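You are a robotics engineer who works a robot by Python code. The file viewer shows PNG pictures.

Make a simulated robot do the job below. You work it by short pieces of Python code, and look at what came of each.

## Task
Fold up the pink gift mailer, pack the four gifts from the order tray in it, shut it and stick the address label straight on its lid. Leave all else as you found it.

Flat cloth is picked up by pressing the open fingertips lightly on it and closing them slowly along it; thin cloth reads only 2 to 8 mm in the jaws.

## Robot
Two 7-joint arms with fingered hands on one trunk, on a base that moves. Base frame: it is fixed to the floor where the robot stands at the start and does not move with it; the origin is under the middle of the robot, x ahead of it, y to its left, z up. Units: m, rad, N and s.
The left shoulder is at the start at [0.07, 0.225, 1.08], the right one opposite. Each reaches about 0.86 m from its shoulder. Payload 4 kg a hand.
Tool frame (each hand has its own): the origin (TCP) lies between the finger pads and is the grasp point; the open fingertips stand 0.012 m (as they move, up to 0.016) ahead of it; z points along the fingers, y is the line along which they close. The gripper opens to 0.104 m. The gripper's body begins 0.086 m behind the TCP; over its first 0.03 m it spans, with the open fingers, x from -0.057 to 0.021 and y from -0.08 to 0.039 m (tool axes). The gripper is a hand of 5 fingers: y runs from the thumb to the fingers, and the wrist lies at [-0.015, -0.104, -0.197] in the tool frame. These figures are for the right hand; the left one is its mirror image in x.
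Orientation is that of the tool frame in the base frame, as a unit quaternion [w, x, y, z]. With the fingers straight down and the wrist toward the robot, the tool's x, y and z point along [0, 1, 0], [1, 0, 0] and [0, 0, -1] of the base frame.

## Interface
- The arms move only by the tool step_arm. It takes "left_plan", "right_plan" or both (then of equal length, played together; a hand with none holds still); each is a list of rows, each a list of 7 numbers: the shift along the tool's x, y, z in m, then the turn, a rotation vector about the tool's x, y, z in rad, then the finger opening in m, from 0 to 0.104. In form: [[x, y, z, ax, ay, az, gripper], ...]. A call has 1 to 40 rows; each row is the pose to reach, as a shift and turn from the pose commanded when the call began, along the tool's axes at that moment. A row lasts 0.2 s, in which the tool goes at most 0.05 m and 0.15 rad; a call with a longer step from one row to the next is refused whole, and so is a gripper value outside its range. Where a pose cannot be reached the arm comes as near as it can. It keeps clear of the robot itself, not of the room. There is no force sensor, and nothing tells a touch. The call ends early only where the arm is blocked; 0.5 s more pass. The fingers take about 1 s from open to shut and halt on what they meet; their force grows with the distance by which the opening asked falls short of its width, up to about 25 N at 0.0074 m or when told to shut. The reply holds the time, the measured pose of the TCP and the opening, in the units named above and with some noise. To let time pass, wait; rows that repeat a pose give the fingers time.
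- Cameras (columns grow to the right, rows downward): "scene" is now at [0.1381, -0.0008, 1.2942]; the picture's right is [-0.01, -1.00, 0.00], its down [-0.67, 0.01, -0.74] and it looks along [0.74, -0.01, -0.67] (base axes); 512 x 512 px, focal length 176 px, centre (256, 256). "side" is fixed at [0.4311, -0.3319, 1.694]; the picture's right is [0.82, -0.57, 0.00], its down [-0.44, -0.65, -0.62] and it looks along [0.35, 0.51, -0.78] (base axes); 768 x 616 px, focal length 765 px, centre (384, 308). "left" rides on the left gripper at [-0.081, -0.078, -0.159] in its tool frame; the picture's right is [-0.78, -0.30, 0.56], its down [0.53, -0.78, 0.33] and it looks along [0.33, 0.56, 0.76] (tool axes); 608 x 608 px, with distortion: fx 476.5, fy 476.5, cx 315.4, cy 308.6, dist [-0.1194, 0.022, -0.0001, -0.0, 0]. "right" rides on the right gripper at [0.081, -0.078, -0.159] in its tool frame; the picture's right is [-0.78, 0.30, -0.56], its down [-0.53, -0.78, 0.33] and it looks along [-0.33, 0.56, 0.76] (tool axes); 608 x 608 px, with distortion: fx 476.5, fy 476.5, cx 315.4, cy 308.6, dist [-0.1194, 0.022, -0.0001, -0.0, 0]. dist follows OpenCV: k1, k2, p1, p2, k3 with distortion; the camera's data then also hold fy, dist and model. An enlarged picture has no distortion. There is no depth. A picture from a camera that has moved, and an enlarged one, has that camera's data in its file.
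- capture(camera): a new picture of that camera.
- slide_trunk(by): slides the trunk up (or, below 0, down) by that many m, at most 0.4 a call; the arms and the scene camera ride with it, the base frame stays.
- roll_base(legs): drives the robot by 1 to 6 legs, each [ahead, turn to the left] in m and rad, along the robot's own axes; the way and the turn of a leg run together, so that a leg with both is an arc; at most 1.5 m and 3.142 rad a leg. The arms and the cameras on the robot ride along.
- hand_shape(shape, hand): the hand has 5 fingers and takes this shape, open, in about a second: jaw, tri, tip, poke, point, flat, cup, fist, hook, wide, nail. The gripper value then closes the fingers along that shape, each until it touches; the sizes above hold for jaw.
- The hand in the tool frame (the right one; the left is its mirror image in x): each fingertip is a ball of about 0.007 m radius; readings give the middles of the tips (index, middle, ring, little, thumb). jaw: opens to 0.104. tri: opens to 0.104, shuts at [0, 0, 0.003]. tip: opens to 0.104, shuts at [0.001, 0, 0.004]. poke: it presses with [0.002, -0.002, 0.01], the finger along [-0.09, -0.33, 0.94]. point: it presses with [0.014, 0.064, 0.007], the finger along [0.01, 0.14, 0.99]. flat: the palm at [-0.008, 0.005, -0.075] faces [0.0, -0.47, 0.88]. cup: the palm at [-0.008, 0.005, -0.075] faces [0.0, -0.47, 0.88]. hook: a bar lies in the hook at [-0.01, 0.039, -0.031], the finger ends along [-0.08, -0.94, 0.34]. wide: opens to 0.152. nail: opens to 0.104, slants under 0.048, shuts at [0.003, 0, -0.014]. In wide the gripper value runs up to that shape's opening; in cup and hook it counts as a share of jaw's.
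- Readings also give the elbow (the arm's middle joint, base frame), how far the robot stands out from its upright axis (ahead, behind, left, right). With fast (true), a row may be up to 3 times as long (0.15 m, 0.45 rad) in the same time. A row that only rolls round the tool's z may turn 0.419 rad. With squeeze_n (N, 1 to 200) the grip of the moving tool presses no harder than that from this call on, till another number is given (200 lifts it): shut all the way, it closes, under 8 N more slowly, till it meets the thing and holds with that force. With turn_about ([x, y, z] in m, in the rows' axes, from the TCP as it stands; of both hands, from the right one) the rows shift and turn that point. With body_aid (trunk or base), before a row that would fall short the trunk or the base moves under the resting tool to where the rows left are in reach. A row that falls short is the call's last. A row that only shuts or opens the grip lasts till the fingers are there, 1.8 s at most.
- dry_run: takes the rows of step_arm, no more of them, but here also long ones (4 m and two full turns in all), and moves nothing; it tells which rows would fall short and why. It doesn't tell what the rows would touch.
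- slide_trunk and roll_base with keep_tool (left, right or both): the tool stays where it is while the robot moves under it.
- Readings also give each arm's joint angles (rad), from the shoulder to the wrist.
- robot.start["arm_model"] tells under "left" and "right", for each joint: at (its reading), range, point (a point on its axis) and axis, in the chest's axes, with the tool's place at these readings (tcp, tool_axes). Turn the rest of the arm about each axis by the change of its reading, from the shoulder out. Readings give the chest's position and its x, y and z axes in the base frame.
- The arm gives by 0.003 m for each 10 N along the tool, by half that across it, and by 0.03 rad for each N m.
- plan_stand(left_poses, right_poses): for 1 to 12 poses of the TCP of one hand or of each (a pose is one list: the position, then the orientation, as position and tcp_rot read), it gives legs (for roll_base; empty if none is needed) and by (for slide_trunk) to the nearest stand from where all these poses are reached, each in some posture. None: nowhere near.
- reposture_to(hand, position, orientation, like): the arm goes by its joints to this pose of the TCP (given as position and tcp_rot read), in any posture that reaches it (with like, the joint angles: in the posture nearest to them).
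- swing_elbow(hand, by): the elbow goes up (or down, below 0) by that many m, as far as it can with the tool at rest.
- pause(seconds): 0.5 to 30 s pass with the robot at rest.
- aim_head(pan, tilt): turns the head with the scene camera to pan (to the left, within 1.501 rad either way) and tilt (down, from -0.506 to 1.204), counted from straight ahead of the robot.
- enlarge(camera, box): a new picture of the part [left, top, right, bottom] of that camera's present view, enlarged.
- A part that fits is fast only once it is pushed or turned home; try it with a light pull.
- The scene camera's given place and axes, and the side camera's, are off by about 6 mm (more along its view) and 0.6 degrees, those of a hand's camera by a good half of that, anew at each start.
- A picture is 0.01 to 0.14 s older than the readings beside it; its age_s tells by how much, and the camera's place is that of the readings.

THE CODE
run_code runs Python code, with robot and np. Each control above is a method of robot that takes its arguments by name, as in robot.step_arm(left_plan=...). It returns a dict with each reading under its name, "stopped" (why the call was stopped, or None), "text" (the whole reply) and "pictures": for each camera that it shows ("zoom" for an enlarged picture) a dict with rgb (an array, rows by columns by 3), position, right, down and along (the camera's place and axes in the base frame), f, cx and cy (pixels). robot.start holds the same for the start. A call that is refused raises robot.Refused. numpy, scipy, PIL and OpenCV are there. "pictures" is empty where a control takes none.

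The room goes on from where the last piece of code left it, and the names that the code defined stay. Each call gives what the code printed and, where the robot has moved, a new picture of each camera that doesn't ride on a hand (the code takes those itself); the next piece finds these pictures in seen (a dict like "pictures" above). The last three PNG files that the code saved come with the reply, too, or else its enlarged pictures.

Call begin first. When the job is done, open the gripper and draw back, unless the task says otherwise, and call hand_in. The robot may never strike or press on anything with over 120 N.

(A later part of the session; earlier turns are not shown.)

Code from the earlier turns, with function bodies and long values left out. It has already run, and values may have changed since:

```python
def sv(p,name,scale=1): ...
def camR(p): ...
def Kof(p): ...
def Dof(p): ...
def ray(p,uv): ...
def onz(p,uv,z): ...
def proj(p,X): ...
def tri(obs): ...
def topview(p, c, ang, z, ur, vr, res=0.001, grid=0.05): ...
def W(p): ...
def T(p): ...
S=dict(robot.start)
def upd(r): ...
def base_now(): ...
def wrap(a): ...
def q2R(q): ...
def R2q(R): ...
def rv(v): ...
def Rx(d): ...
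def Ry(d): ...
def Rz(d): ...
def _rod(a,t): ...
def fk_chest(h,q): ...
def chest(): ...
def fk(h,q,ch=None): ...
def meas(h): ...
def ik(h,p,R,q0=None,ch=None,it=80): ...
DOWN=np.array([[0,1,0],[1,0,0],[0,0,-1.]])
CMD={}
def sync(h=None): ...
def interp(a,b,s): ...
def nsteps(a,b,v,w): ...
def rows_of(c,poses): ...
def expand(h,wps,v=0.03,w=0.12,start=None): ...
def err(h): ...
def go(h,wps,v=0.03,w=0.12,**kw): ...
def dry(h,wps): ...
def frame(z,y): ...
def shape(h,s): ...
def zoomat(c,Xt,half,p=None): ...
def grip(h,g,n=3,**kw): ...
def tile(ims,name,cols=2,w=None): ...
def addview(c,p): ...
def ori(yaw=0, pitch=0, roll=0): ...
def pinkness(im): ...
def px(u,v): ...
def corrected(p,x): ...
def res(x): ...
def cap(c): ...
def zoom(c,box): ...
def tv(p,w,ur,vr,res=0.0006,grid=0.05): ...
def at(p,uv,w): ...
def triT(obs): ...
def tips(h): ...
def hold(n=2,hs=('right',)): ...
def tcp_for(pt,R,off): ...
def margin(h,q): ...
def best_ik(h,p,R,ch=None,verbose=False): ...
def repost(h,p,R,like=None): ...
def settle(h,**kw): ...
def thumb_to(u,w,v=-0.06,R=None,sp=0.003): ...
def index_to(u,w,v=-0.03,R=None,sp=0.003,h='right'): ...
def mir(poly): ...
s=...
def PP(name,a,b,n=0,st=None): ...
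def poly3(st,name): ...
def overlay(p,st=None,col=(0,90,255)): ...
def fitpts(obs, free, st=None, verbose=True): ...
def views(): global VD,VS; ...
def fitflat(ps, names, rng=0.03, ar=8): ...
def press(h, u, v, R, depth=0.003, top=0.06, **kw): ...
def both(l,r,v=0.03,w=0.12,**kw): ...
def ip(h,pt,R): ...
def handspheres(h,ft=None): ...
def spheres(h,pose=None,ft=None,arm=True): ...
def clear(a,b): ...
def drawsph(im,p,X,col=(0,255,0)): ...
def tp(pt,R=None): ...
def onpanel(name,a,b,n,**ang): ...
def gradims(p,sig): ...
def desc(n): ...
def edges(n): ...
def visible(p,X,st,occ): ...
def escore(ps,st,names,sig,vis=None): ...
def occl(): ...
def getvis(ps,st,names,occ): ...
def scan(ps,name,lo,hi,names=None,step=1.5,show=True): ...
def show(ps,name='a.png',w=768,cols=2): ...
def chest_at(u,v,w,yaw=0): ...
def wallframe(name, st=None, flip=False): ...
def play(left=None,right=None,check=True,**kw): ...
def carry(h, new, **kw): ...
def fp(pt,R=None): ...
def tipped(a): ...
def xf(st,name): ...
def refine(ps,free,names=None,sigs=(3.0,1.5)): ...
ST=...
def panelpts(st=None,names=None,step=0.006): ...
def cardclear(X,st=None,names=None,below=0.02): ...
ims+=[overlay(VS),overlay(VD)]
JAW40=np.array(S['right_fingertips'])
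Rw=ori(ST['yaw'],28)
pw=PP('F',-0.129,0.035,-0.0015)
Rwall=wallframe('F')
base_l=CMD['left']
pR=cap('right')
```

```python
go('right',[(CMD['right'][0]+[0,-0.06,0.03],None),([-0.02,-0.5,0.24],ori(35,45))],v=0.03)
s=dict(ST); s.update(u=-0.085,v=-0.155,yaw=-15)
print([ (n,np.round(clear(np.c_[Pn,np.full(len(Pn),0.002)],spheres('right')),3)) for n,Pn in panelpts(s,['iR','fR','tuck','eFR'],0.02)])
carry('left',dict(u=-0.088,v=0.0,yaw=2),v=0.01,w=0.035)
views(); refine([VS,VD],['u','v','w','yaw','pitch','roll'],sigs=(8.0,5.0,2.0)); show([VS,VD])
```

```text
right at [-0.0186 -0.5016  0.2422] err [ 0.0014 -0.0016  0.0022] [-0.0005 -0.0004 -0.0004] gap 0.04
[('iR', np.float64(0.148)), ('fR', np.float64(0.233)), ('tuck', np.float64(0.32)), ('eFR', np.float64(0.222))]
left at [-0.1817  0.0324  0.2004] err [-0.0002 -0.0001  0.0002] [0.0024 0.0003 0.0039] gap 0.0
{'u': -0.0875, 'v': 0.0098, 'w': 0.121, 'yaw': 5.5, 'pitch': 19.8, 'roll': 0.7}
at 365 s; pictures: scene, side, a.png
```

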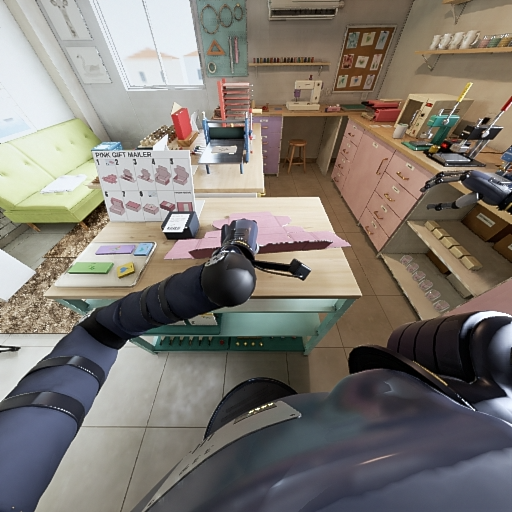

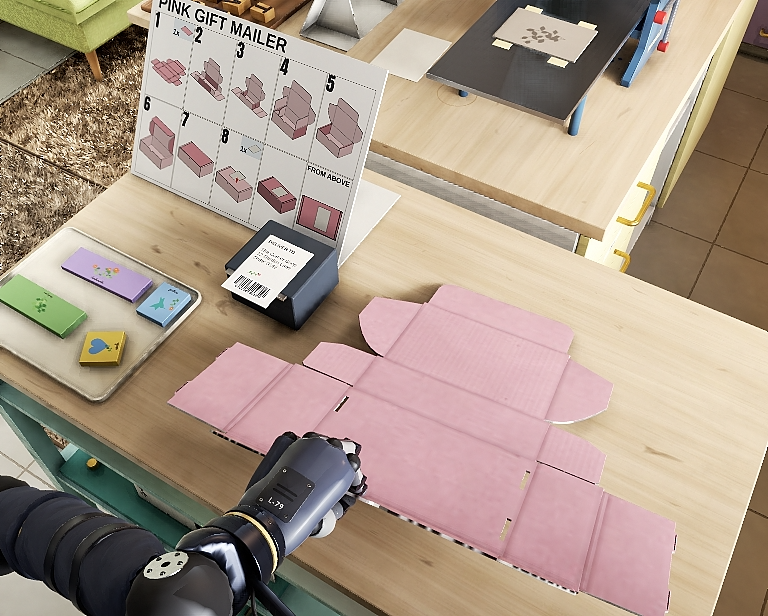

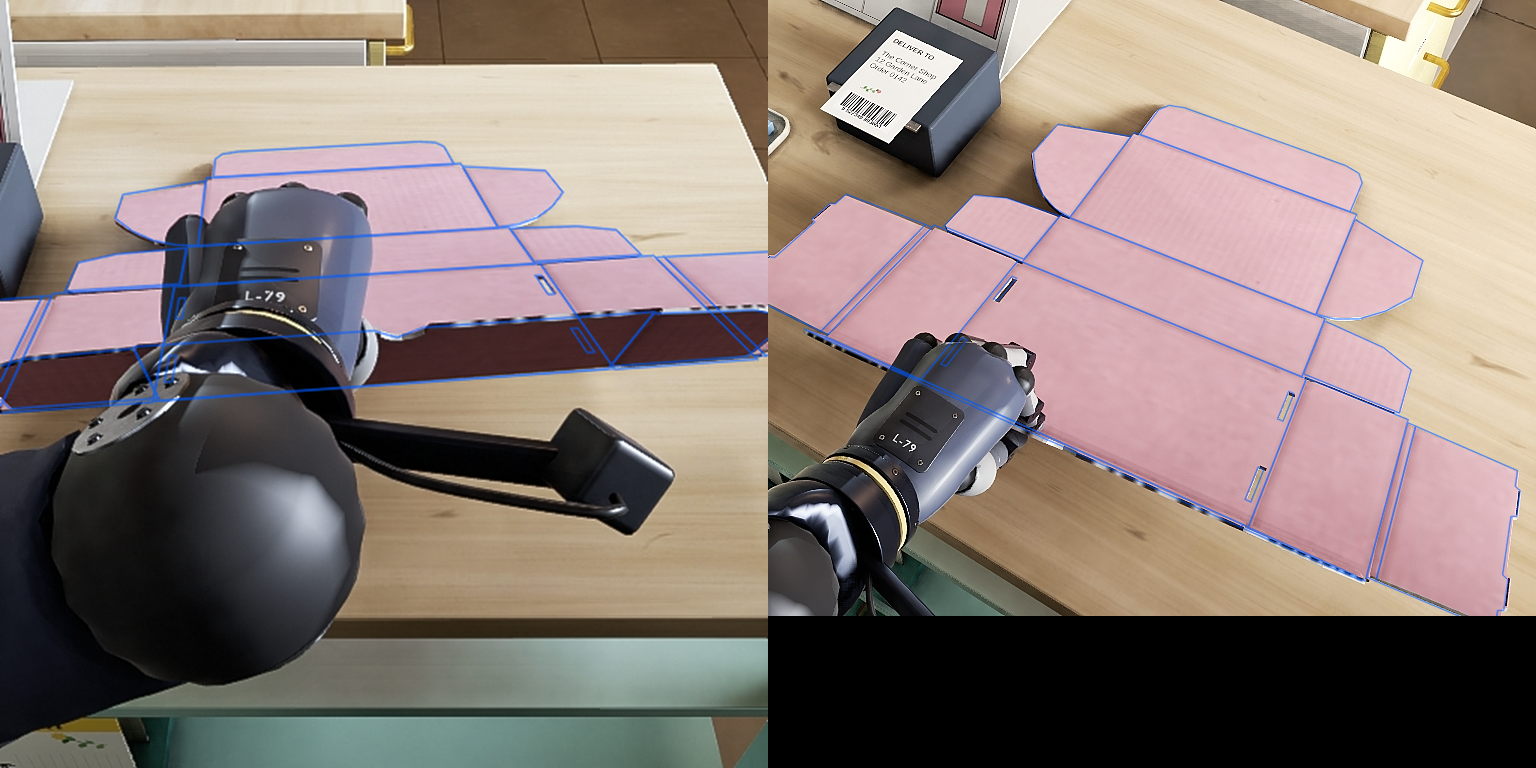

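```python
carry('left',dict(u=-0.075,v=-0.155,yaw=-17),v=0.012,w=0.035)
views(); refine([VS,VD],['u','v','w','yaw','pitch','roll'],sigs=(8.0,5.0,2.0)); ims=[overlay(VS),overlay(VD)]
pw1=CMD['left'][0].copy(); d=Rz(ST['yaw'])@np.array([1,0,0.])
go('left',[(pw1-d*0.022-[0,0,0.1],None),(pw1-d*0.028-[0,0,0.159],None)],v=0.012)
ST.update(w=0,pitch=0,roll=0,B=0,lid=0,u=ST['u']-0.012)
views(); refine([VS,VD],['u','v','yaw'],sigs=(8.0,5.0,2.0)); ims+=[overlay(VS),overlay(VD)]; tile(ims,'a.png',w=768)
print(PP('fR',0.27,-0.172),PP('fR',0.217,-0.172),PP('lid',0.3,-0.107),PP('floor',-0.076,-0.118))
```

```text
left at [-0.1509 -0.0997  0.1996] err [ 0.0022 -0.0016 -0.0006] [-0.0022 -0.0023  0.0042] gap 0.0
{'u': -0.0709, 'v': -0.1554, 'w': 0.1193, 'yaw': -14.5, 'pitch': 20.0, 'roll': -0.1}
left at [-0.1797 -0.0945  0.0423] err [ 0.0006 -0.0035  0.0011] [-0.0029 -0.0046  0.0029] gap 0.0
{'u': -0.0826, 'v': -0.1526, 'yaw': -15.8}
[ 0.1302 -0.3918  0.0035] [ 0.0792 -0.3774  0.0035] [ 0.1768 -0.3375  0.0035] [-0.1879 -0.2454  0.0035]
at 371 s; pictures: scene, side, a.png
```

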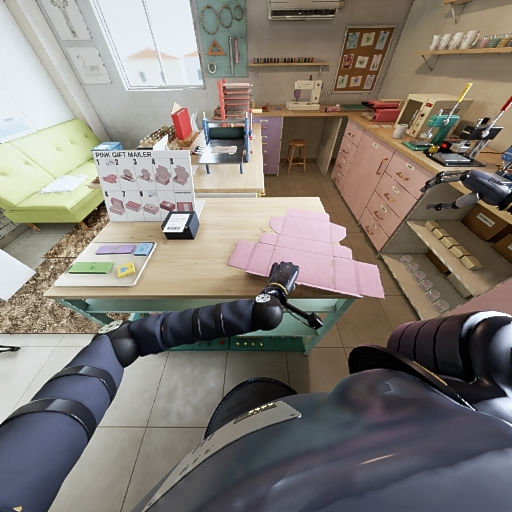

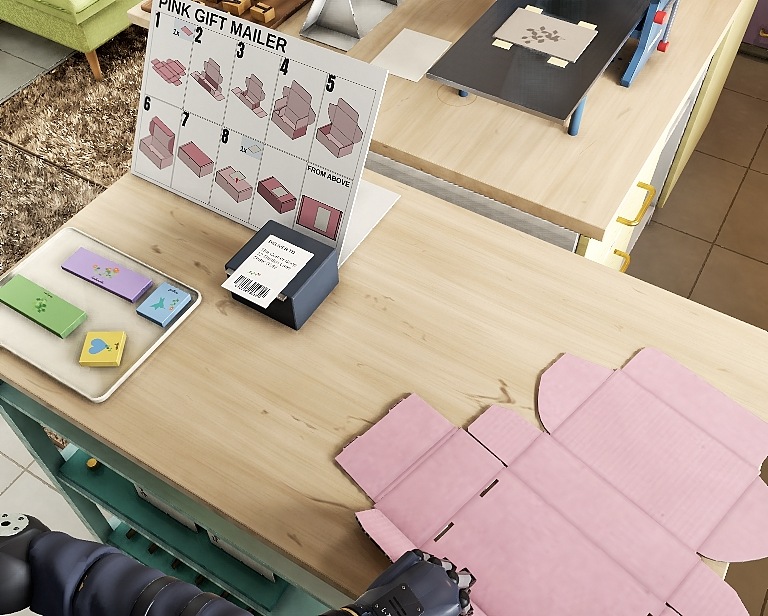

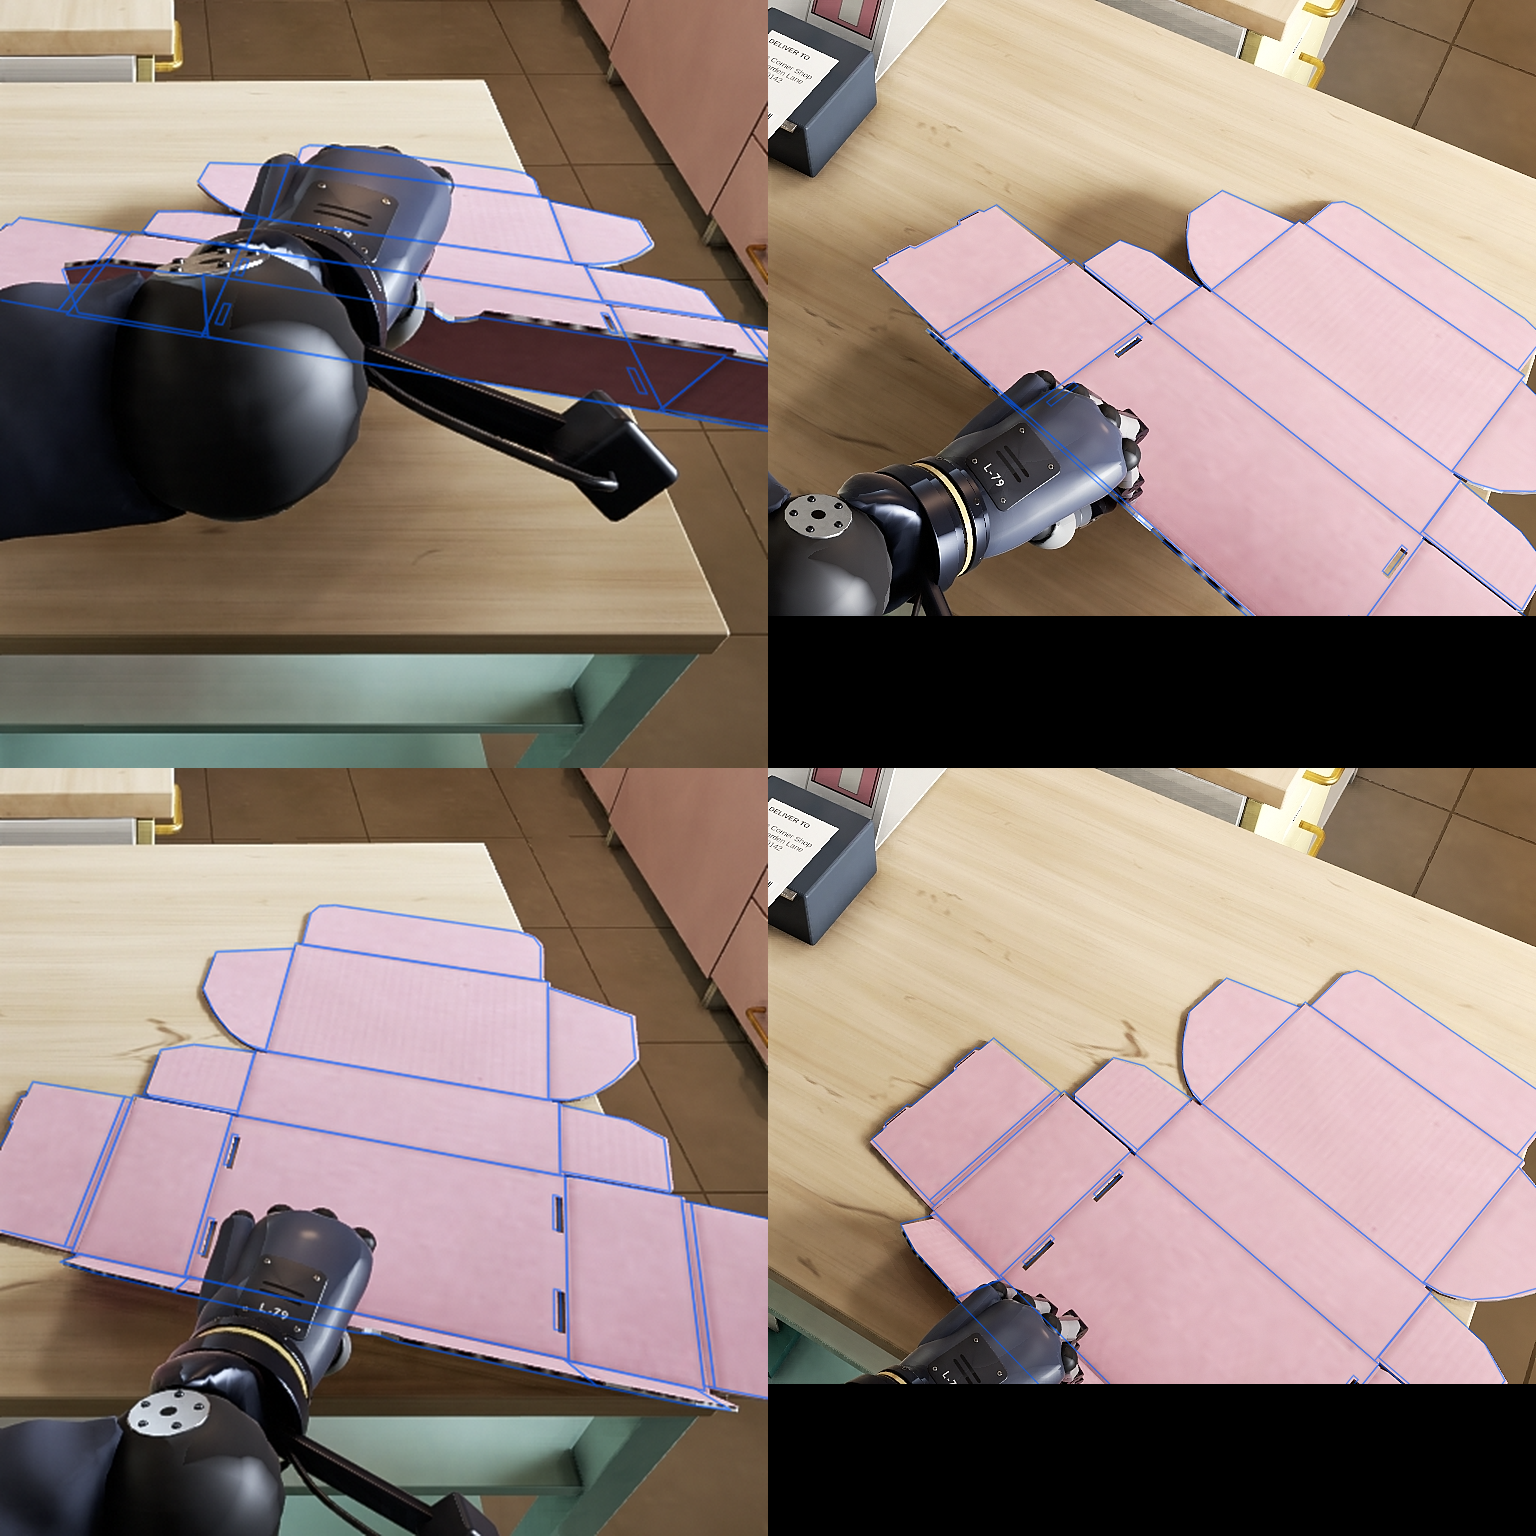

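```python
grip('left',0.045,n=3)
Rwall=wallframe('F')
go('left',[(CMD['left'][0]-Rwall[:,2]*0.045,None),(CMD['left'][0]+[0.0,0,0.11],None)],v=0.02,quiet=True)
views(); refine([VS,VD],['u','v','yaw','F'])
shape('right','flat'); FLATR=np.array(S['right_fingertips']); print(FLATR)
def BR(): return Rz(ST['yaw'])
def BP(u,v,w): return np.array([ST['u'],ST['v'],0])+BR()@np.array([u,v,w])
def lidpose(t,b=-0.14):
    R=BR()@Rz(80)@Rx(-min(25,t*0.3))@Ry(-20)@DOWN
    return fp(onpanel('fR',0.232,b,-0.0125,B=t),R)
for t in(0,20,45,70,90,115):
    s=dict(ST);s['B']=t; X=spheres('right',lidpose(t),arm=False); print(t,cardclear(X,s,below=0.015),X[84])
for cu,cv,hd,cw in((-0.58,-0.2,0,0.35),(-0.6,-0.25,10,0.35),(-0.56,-0.3,10,0.38),(-0.62,-0.3,15,0.35)):
    ch=chest_at(cu,cv,cw,hd); out=[]
    for h,(p,R) in(('right',lidpose(0)),('right',lidpose(60)),('right',lidpose(115)),('left',(BP(-0.015,-0.03,0.012),BR()@ori(-10,0)))):
        b=best_ik(h,p,R,ch); out.append(None if b is None else (round(float(b[0]),1),round(float(margin(h,b[1]).min()),2)))
    print(cu,cv,hd,cw,out)
```

```text
{'u': -0.0824, 'v': -0.1543, 'yaw': -15.7, 'F': 45.0}
[[ 0.0108  0.0919 -0.0201]
 [-0.011   0.1053 -0.0186]
 [-0.0323  0.0906 -0.0169]
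 [-0.0544  0.071  -0.0314]
 [ 0.0437  0.0551 -0.0471]]
0 {'fR': (-0.008, 6)} [-0.0579 -0.515   0.0695  0.022 ]
20 {'fR': (-0.008, 22)} [-0.0698 -0.5102  0.1154  0.022 ]
45 {'fR': (-0.007, 6)} [-0.108 -0.498  0.164  0.022]
70 {'fR': (-0.007, 6)} [-0.1663 -0.4803  0.1925  0.022 ]
90 {'fR': (-0.007, 6)} [-0.2196 -0.4648  0.1993  0.022 ]
115 {'fR': (-0.002, 6)} [-0.2842 -0.4466  0.1899  0.022 ]
-0.58 -0.2 0 0.35 [(6.6, 0.7), (5.2, 0.89), (6.7, 0.27), (7.9, 0.5)]
-0.6 -0.25 10 0.35 [(6.1, 0.91), (5.0, 0.78), (7.8, 0.19), (7.1, 0.66)]
-0.56 -0.3 10 0.38 [(5.6, 1.01), (5.2, 0.62), (10.6, 0.09), (6.7, 0.52)]
-0.62 -0.3 15 0.35 [(6.0, 0.95), (4.9, 0.76), (7.8, 0.18), (6.6, 0.78)]
at 376 s; pictures: scene, side, 564_zoom.png, 566_zoom.png
```

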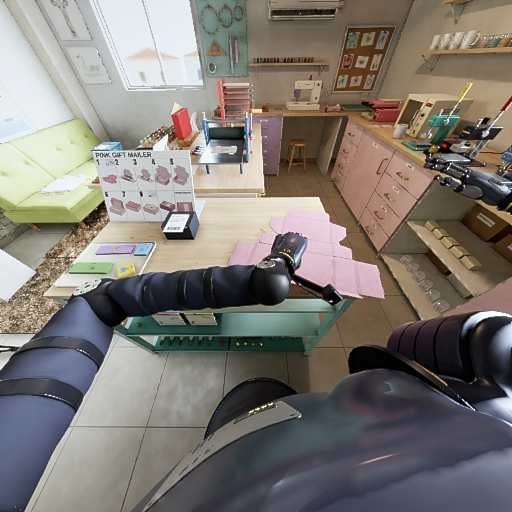

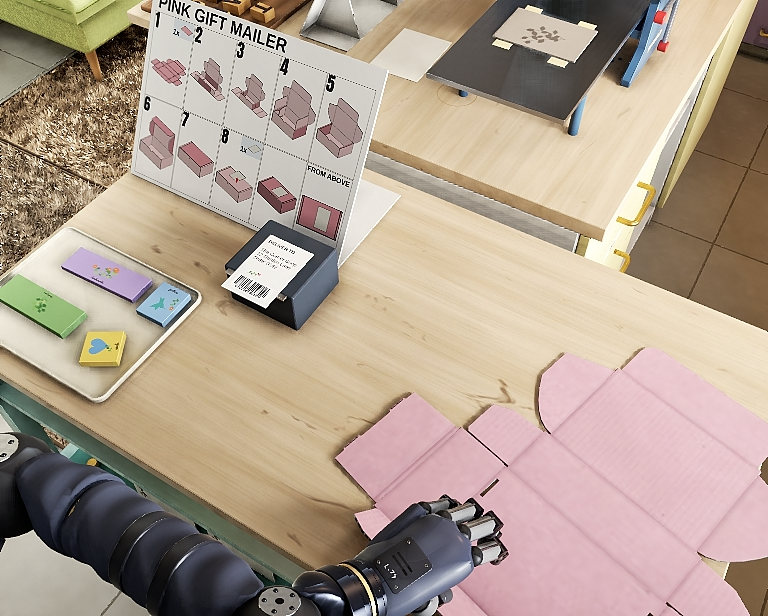

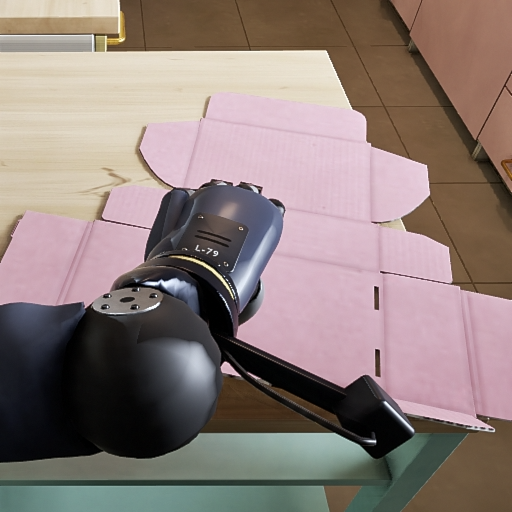

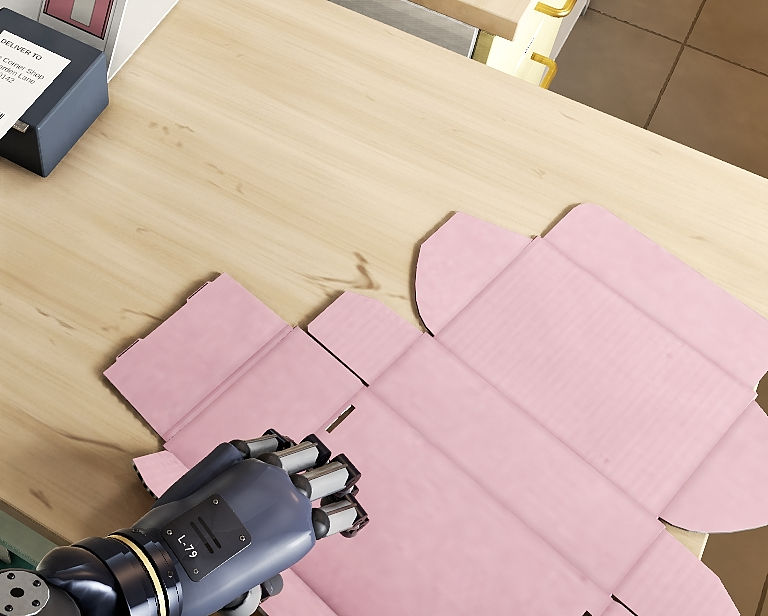

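```python
def shunt(u1,v1,h1,a1=None,a2=None):
    # back along heading a1, then ahead along heading a2 (degrees, table frame)
    u,v,h=base_now(); d=np.array([u1-u,v1-v])
    if a1 is None: a1=45 if d[1]<0 else -45
    if a2 is None: a2=-35 if d[1]<0 else 35
    a1,a2=np.radians([a1,a2]); k=np.linalg.solve(np.array([[np.cos(a1),np.cos(a2)],[np.sin(a1),np.sin(a2)]]),d)
    r=upd(robot.roll_base(legs=[[0,float(a1-h)],[float(k[0]),0],[0,float(a2-a1)],[float(k[1]),0],[0,float(np.radians(h1)-a2)]])); sync(); print(k,base_now()); return r
upd(robot.slide_trunk(by=0.05)); sync()
go('right',[([-0.15,-0.38,0.22],ori(35,30))],v=0.04,quiet=True)
print(spheres('left')[:,2].min(),spheres('right')[:,2].min())
shunt(-0.61,-0.2,0)
upd(robot.aim_head(pan=0,tilt=0.85)); print(chest()[0],CMD['left'][0],CMD['right'][0])
grip('left',0.085); print(S['left_fingertips'])
views(); refine([VS,VD],['u','v','yaw','F'])
RL=BR()@ori(-12,1); hp=BP(-0.018,-0.03,0)
X=spheres('left',(hp+[0,0,0.012],RL))
for t in(100,115,125):
    s=dict(ST);s['B']=t; s['lid']=8; print(t,cardclear(X,s,['B','lid','tuck','F','fL','fR'],below=0.04),clear(X,spheres('right',lidpose(t))))
```

```text
0.18322132857241397 0.26888660899342587
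[-0.1451  0.1558] (np.float64(-0.6050451313063939), np.float64(-0.20175789719966), np.float64(-0.011605666738610743))
[-0.6048 -0.2027  0.3719] [-0.2274 -0.463   0.2001] [-0.3127 -0.7366  0.2184]
[[-0.0057, 0.049, 0.0034], [0.0111, 0.0502, 0.0038], [0.0281, 0.0498, -0.0003], [0.0427, 0.0511, -0.016], [0.0002, -0.0505, 0.0031]]
{'u': -0.0822, 'v': -0.1546, 'yaw': -15.7, 'F': 44.5}
100 {'B': (0.023, 20), 'lid': (0.027, 20), 'F': (0.003, 75)} 0.11207649493837148
115 {'B': (0.007, 20), 'lid': (0.005, 27), 'tuck': (0.009, 76), 'F': (0.003, 75)} 0.09398708956058248
125 {'B': (-0.005, 19), 'lid': (-0.028, 76), 'tuck': (-0.028, 77), 'F': (0.003, 75), 'fR': (0.038, 84)} 0.08526947174381366
at 391 s; pictures: scene, side, 576_zoom.png, 578_zoom.png
```

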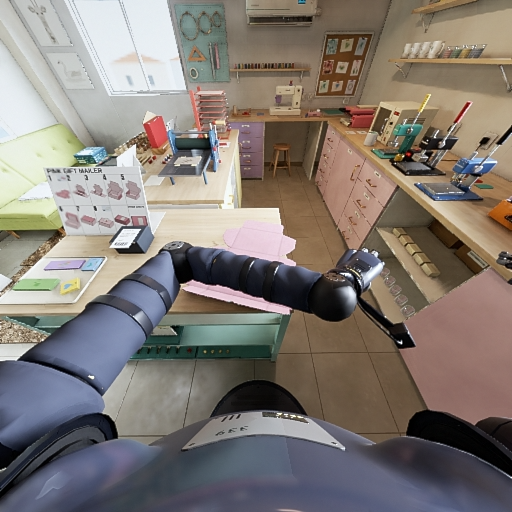

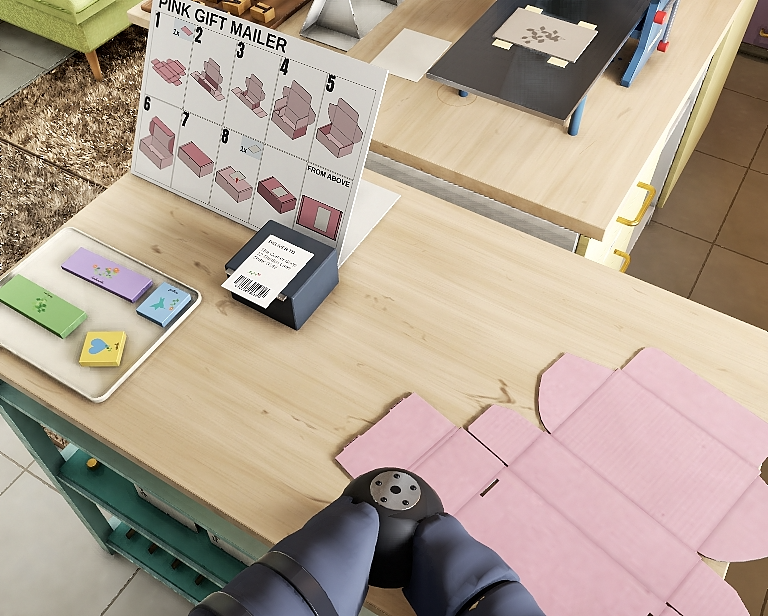

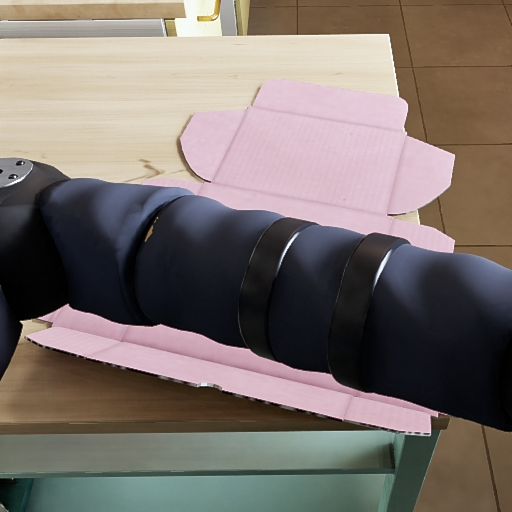

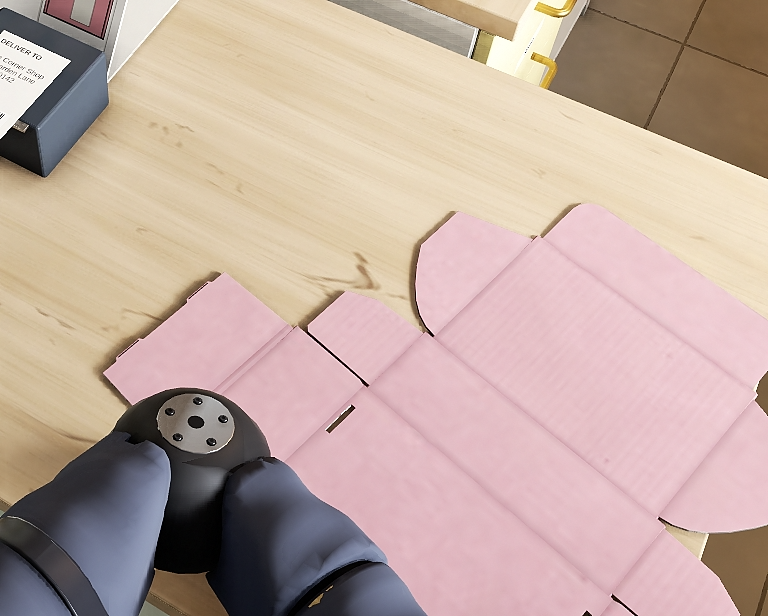

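```python
hp=BP(-0.023,-0.025,0); RL=BR()@ori(-12,0)
go('left',[([-0.15,-0.2,0.17],RL,0.07)],v=0.04,quiet=True); print(S['left_joint angles'])
def press(h,p,R,w0=0.0135,depth=0.004,top=0.07):
    go(h,[([p[0],p[1],top],R)],v=0.03,quiet=True); go(h,[([p[0],p[1],0.03],R)],v=0.02,quiet=True); settle(h,quiet=True)
    go(h,[([p[0],p[1],w0+0.003],R)],v=0.01,quiet=True); go(h,[([p[0],p[1],w0-depth],R)],v=0.003); print(tips(h)[:,2])
press('left',hp,RL,w0=0.014,depth=0.005,top=0.1)
p0=lidpose(0); out=BR()@np.array([0,-0.065,0])
go('right',[([-0.05,-0.6,0.15],ori(55,25)),(p0[0]+out+[0,0,0.03],p0[1])],v=0.04,quiet=True); print(S['right_joint angles'])
go('right',[(p0[0]+out+[0,0,-0.012],p0[1])],v=0.02,quiet=True); settle('right'); print(tips('right'))
views(); show([VS,cap('right')])
```

```text
[1.29, 0.51, -1.306, 2.155, 0.855, -1.506, 1.072]
left at [-0.1087 -0.173   0.0146] err [ 0.0024 -0.0005  0.0056] [-0.0025 -0.0051 -0.0039] gap 0.0693
[0.0105 0.0116 0.015  0.0275 0.0113]
[1.072, 0.529, -1.264, 0.401, 2.447, -1.14, -1.756]
NOTE: ['right hand out of reach, approached as far as the arm can: row 2 (row 2: the arm is stretched; short by 0.013 m and 0.0 rad)']
right at [ 0.0592 -0.4928 -0.0489] err [-0.0019 -0.0018  0.0224] [-0.0032 -0.0037  0.0015] [1.094, 0.394, -1.286, 0.115, 2.498, -1.246, -1.876]
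Traceback (most recent call last):
  File "code60", line 10, in <module>
    go('right',[(p0[0]+out+[0,0,-0.012],p0[1])],v=0.02,quiet=True); settle('right'); print(tips('right'))
    ~~^^^^^^^^^^^^^^^^^^^^^^^^^^^^^^^^^^^^^^^^^^^^^^^^^^^^^^^^^^^^
  File "code10", line 91, in go
    def go(h,wps,v=0.03,w=0.12,**kw): return play(**{h:expand(h,wps,v,w)},**kw)
                                             ~~~~^^^^^^^^^^^^^^^^^^^^^^^^^^^^^^
  File "code39", line 14, in play
    return _play(left=left,right=right,**kw)
  File "code17", line 24, in play
    raise RuntimeError('stopped or short')
RuntimeError: stopped or short
at 403 s; pictures: scene, side
```

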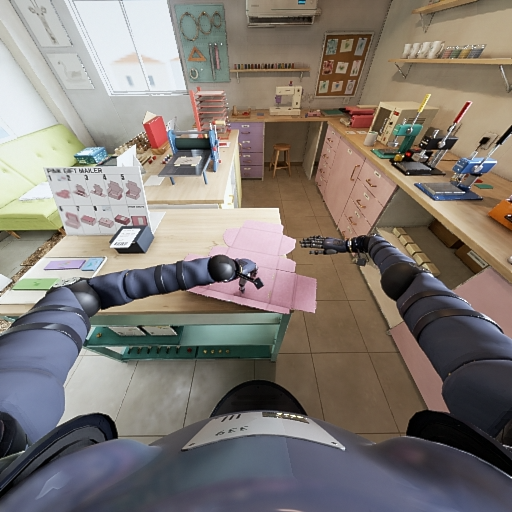

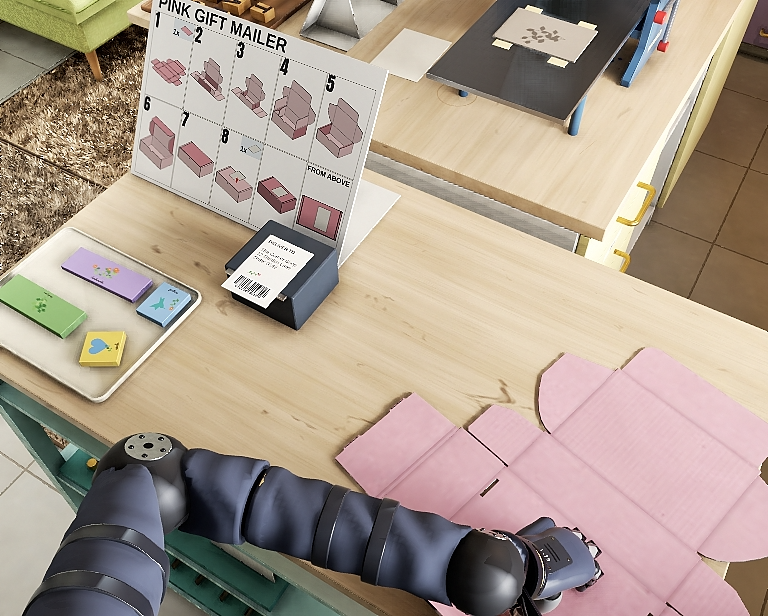

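```python
go('left',[([hp[0],hp[1],0.03],RL)],v=0.01,quiet=True)
go('right',[(CMD['right'][0]+[-0.03,0,0.0],None)],quiet=True)
upd(robot.slide_trunk(by=-0.05,keep_tool='both')); sync(); print(chest()[0])
press('left',hp,RL,w0=0.014,depth=0.005,top=0.035)
def lidpose(t,b=-0.14,n=-0.0125):
    R=BR()@Rz(min(84,74+t*0.15))@Rx(-min(25,t*0.3))@Ry(-19)@DOWN
    return fp(onpanel('fR',0.232,b,n,B=t),R)
p0=lidpose(0,b=-0.145,n=-0.024)
print(dry('right',[(p0[0]+out,p0[1]),p0]+[lidpose(t) for t in(20,45,70,90,115)])[:200])
go('right',[(p0[0]+out,p0[1])],v=0.02,quiet=True); settle('right'); print(tips('right'))
X=spheres('right',p0,arm=False); print(cardclear(X), (X[:,1]+X[:,3]).max())
views(); show([VS,cap('right')])
```

```text
[-0.6047 -0.2019  0.3227]
left at [-0.1112 -0.171   0.015 ] err [-0.0001  0.0015  0.006 ] [-0.0012 -0.0089  0.0018] gap 0.0686
[0.0112 0.0118 0.0156 0.0281 0.0116]
every row is in reach
right fingertips at the last pose, as now bent (base frame): [[0.795, -0.313, 0.975], [0.816, -0.301, 0.982], [0.835, -0.309, 0.994], [0.854, -0.334, 1.007], [0.768, -0.36, 0.97]
right at [ 0.0508 -0.4918 -0.0693] err [-0.0005  0.0018  0.0001] [-0.0013  0.0011  0.0017] gap 0.096
[[ 0.0838 -0.415  -0.0147]
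 [ 0.1106 -0.4172 -0.0172]
 [ 0.123  -0.4363 -0.0146]
 [ 0.1293 -0.4704 -0.0101]
 [ 0.0361 -0.439  -0.0069]]
{'fR': (-0.004, 6)} -0.3472774957270369
at 414 s; pictures: scene, side, a.png
```

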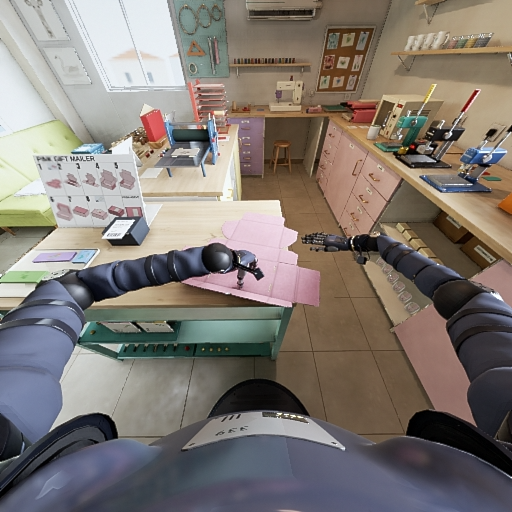

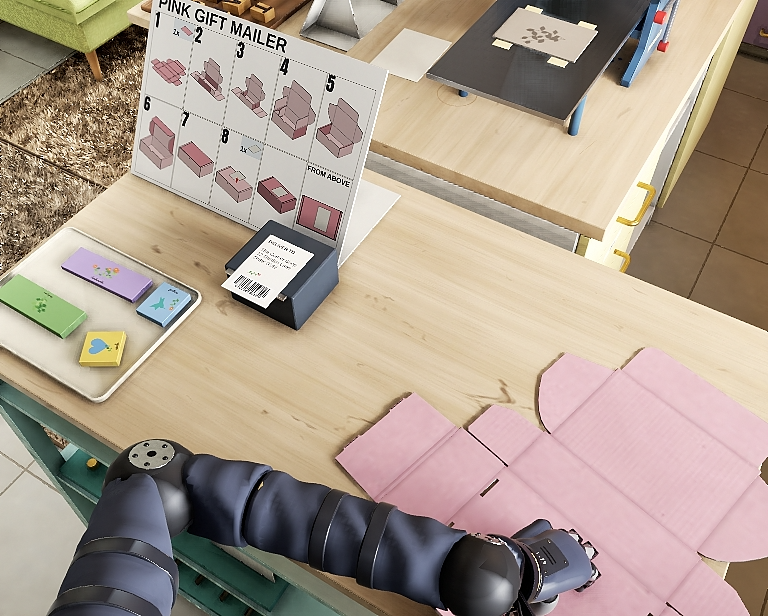

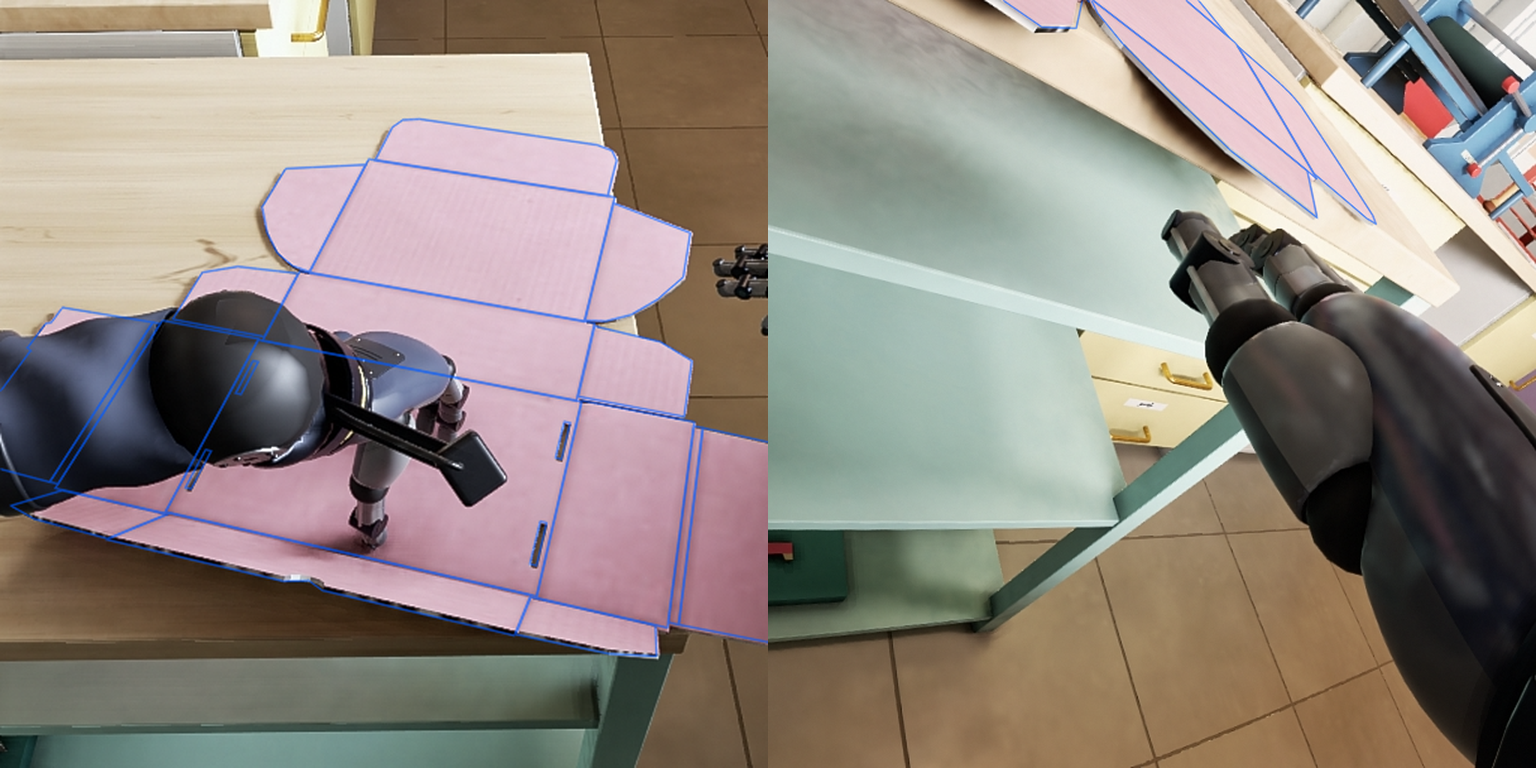

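```python
FLATR=np.array(S['right_fingertips'])
p0=lidpose(0,b=-0.145,n=-0.029)
go('right',[(p0[0]+out,p0[1]),p0],v=0.012); print(tips('right'))
go('right',[lidpose(0,b=-0.143,n=-0.018)]+[lidpose(t,b=-0.143 if t<10 else -0.137,n=-0.018) for t in range(4,21,4)],v=0.008); print(err('left'))
ST['B']=20; views(); ims=[overlay(VS),overlay(cap('right'))]
go('right',[lidpose(t,b=-0.137,n=-0.018) for t in range(24,41,4)],v=0.008); print(err('left'))
ST['B']=40; views(); ims+=[overlay(VS),overlay(cap('right'))]; tile(ims,'a.png',w=768)
```

```text
right at [ 0.0696 -0.4311 -0.0811] err [ 0.0006  0.0025 -0.0008] [-0.0013  0.0004 -0.0067] gap 0.096
[[ 0.1031 -0.3546 -0.0264]
 [ 0.1299 -0.357  -0.0289]
 [ 0.1422 -0.3762 -0.0263]
 [ 0.1482 -0.4103 -0.0218]
 [ 0.0552 -0.3782 -0.0187]]
right at [ 0.0788 -0.4278 -0.0139] err [ 0.0018  0.0015 -0.0007] [-0.0006  0.0023 -0.0033] gap 0.0
(array([0.0001, 0.0005, 0.0046]), array([-0.0043, -0.0121,  0.0031]))
right at [ 0.0668 -0.4286  0.0378] err [ 0.0014 -0.0016 -0.0012] [ 0.0028  0.0055 -0.0033] gap 0.0
(array([0.0007, 0.0005, 0.0051]), array([-0.0031, -0.0095,  0.0003]))
at 422 s; pictures: scene, side, a.png
```

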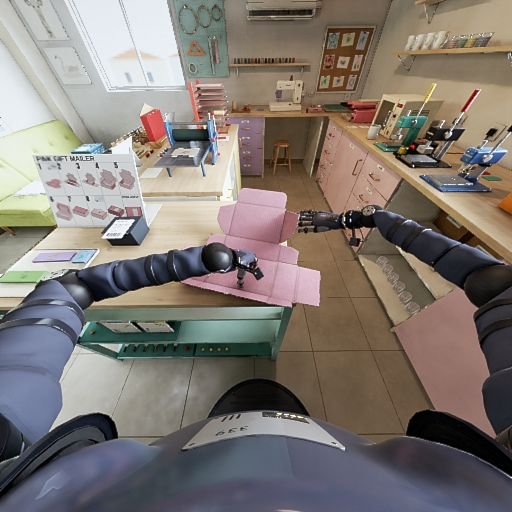

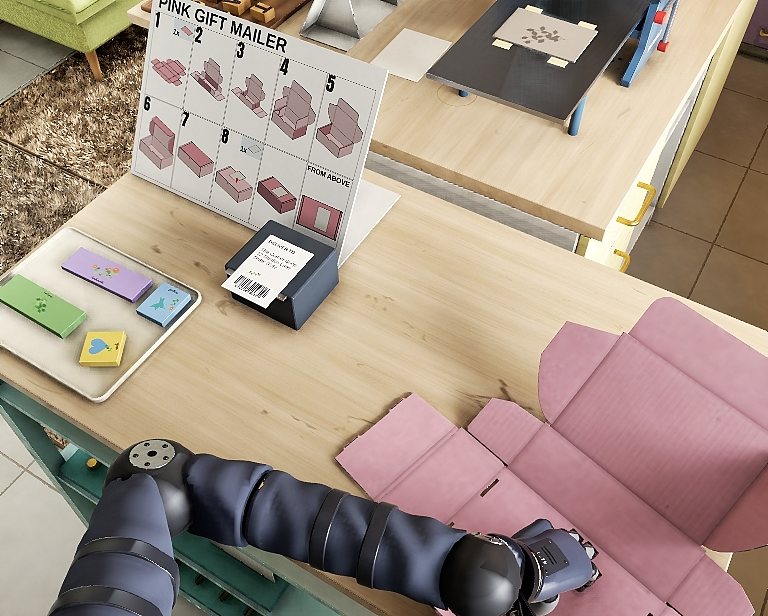

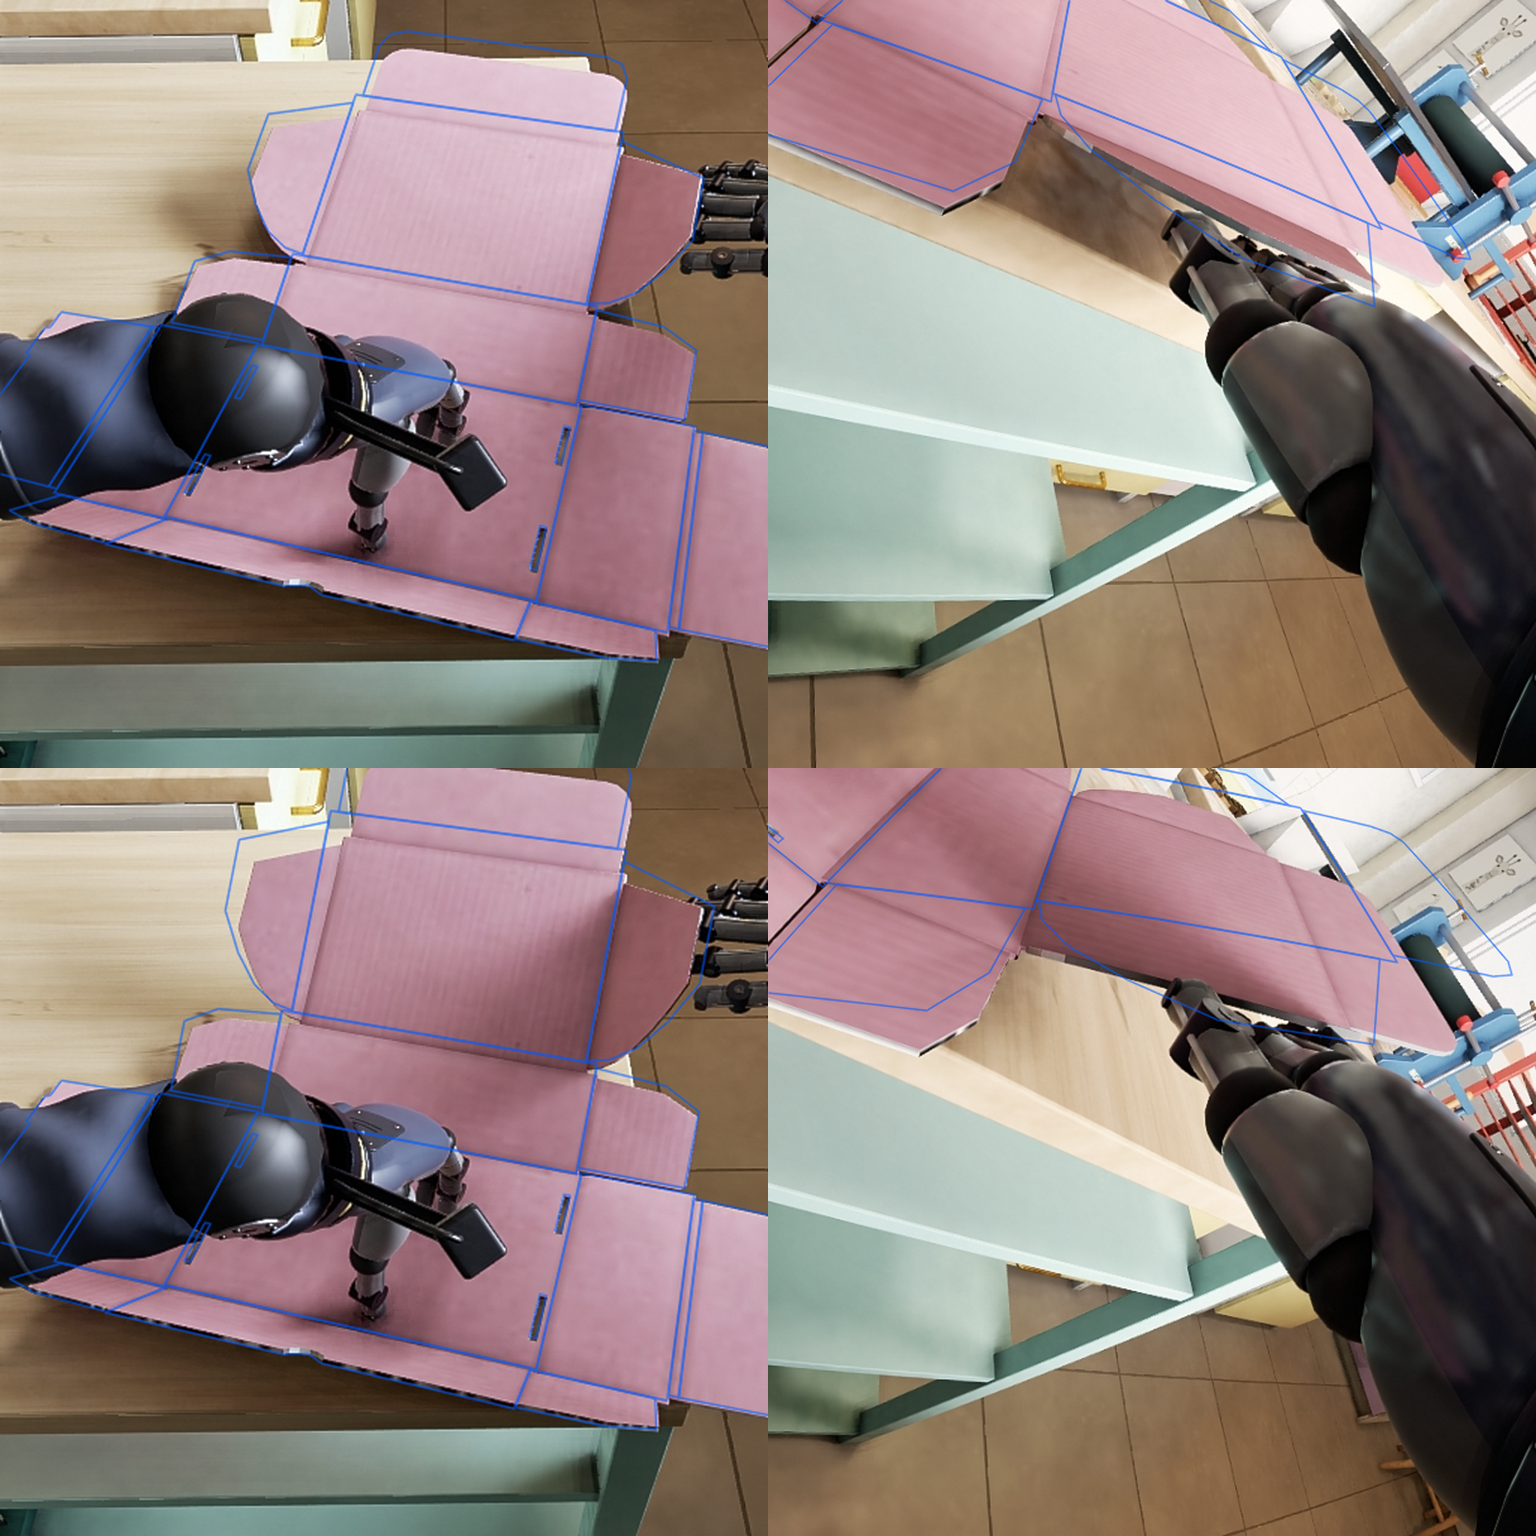

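```python
def views(half=80,dw=0.06):
    global VS,VD
    c=np.array([ST['u']+0.02,ST['v'],dw])
    VS=zoomat('scene',c,half); VD=zoomat('side',c,250); return VS,VD
views(); pR=cap('right'); ST.update(B=24,lid=12,fR=20)
scan([VS,VD,pR],'B',10,40,['B','eBL','eBR']); scan([VS,VD,pR],'lid',0,30,['lid','tuck','fL']); scan([VS,VD,pR],'fR',0,45)
refine([VS,VD,pR],['u','v','yaw','B','lid','fR','tuck']); show([VS,VD,pR])
R_,t_=xf(ST,'lid'); print((tips('right')-t_)@R_, S['right_fingertips'])
```

```text
B 26.5 score 250.6 median 222.5
lid 6.0 score 491.8 median 305.9
fR 28.5 score 130.2 median 94.8
{'u': -0.085, 'v': -0.1536, 'yaw': -15.6, 'B': 21.3, 'lid': 13.2, 'fR': 27.6, 'tuck': 0.4}
[[ 0.2372 -0.141   0.0044]
 [ 0.2609 -0.1308 -0.0019]
 [ 0.2795 -0.1441 -0.0065]
 [ 0.2986 -0.1734 -0.0086]
 [ 0.2095 -0.1783  0.0329]] [[0.0107, 0.0921, -0.0195], [-0.0114, 0.1067, -0.0186], [-0.0324, 0.0982, -0.0242], [-0.0556, 0.0753, -0.0368], [0.0402, 0.0554, -0.047]]
at 422 s; pictures: a.png
```

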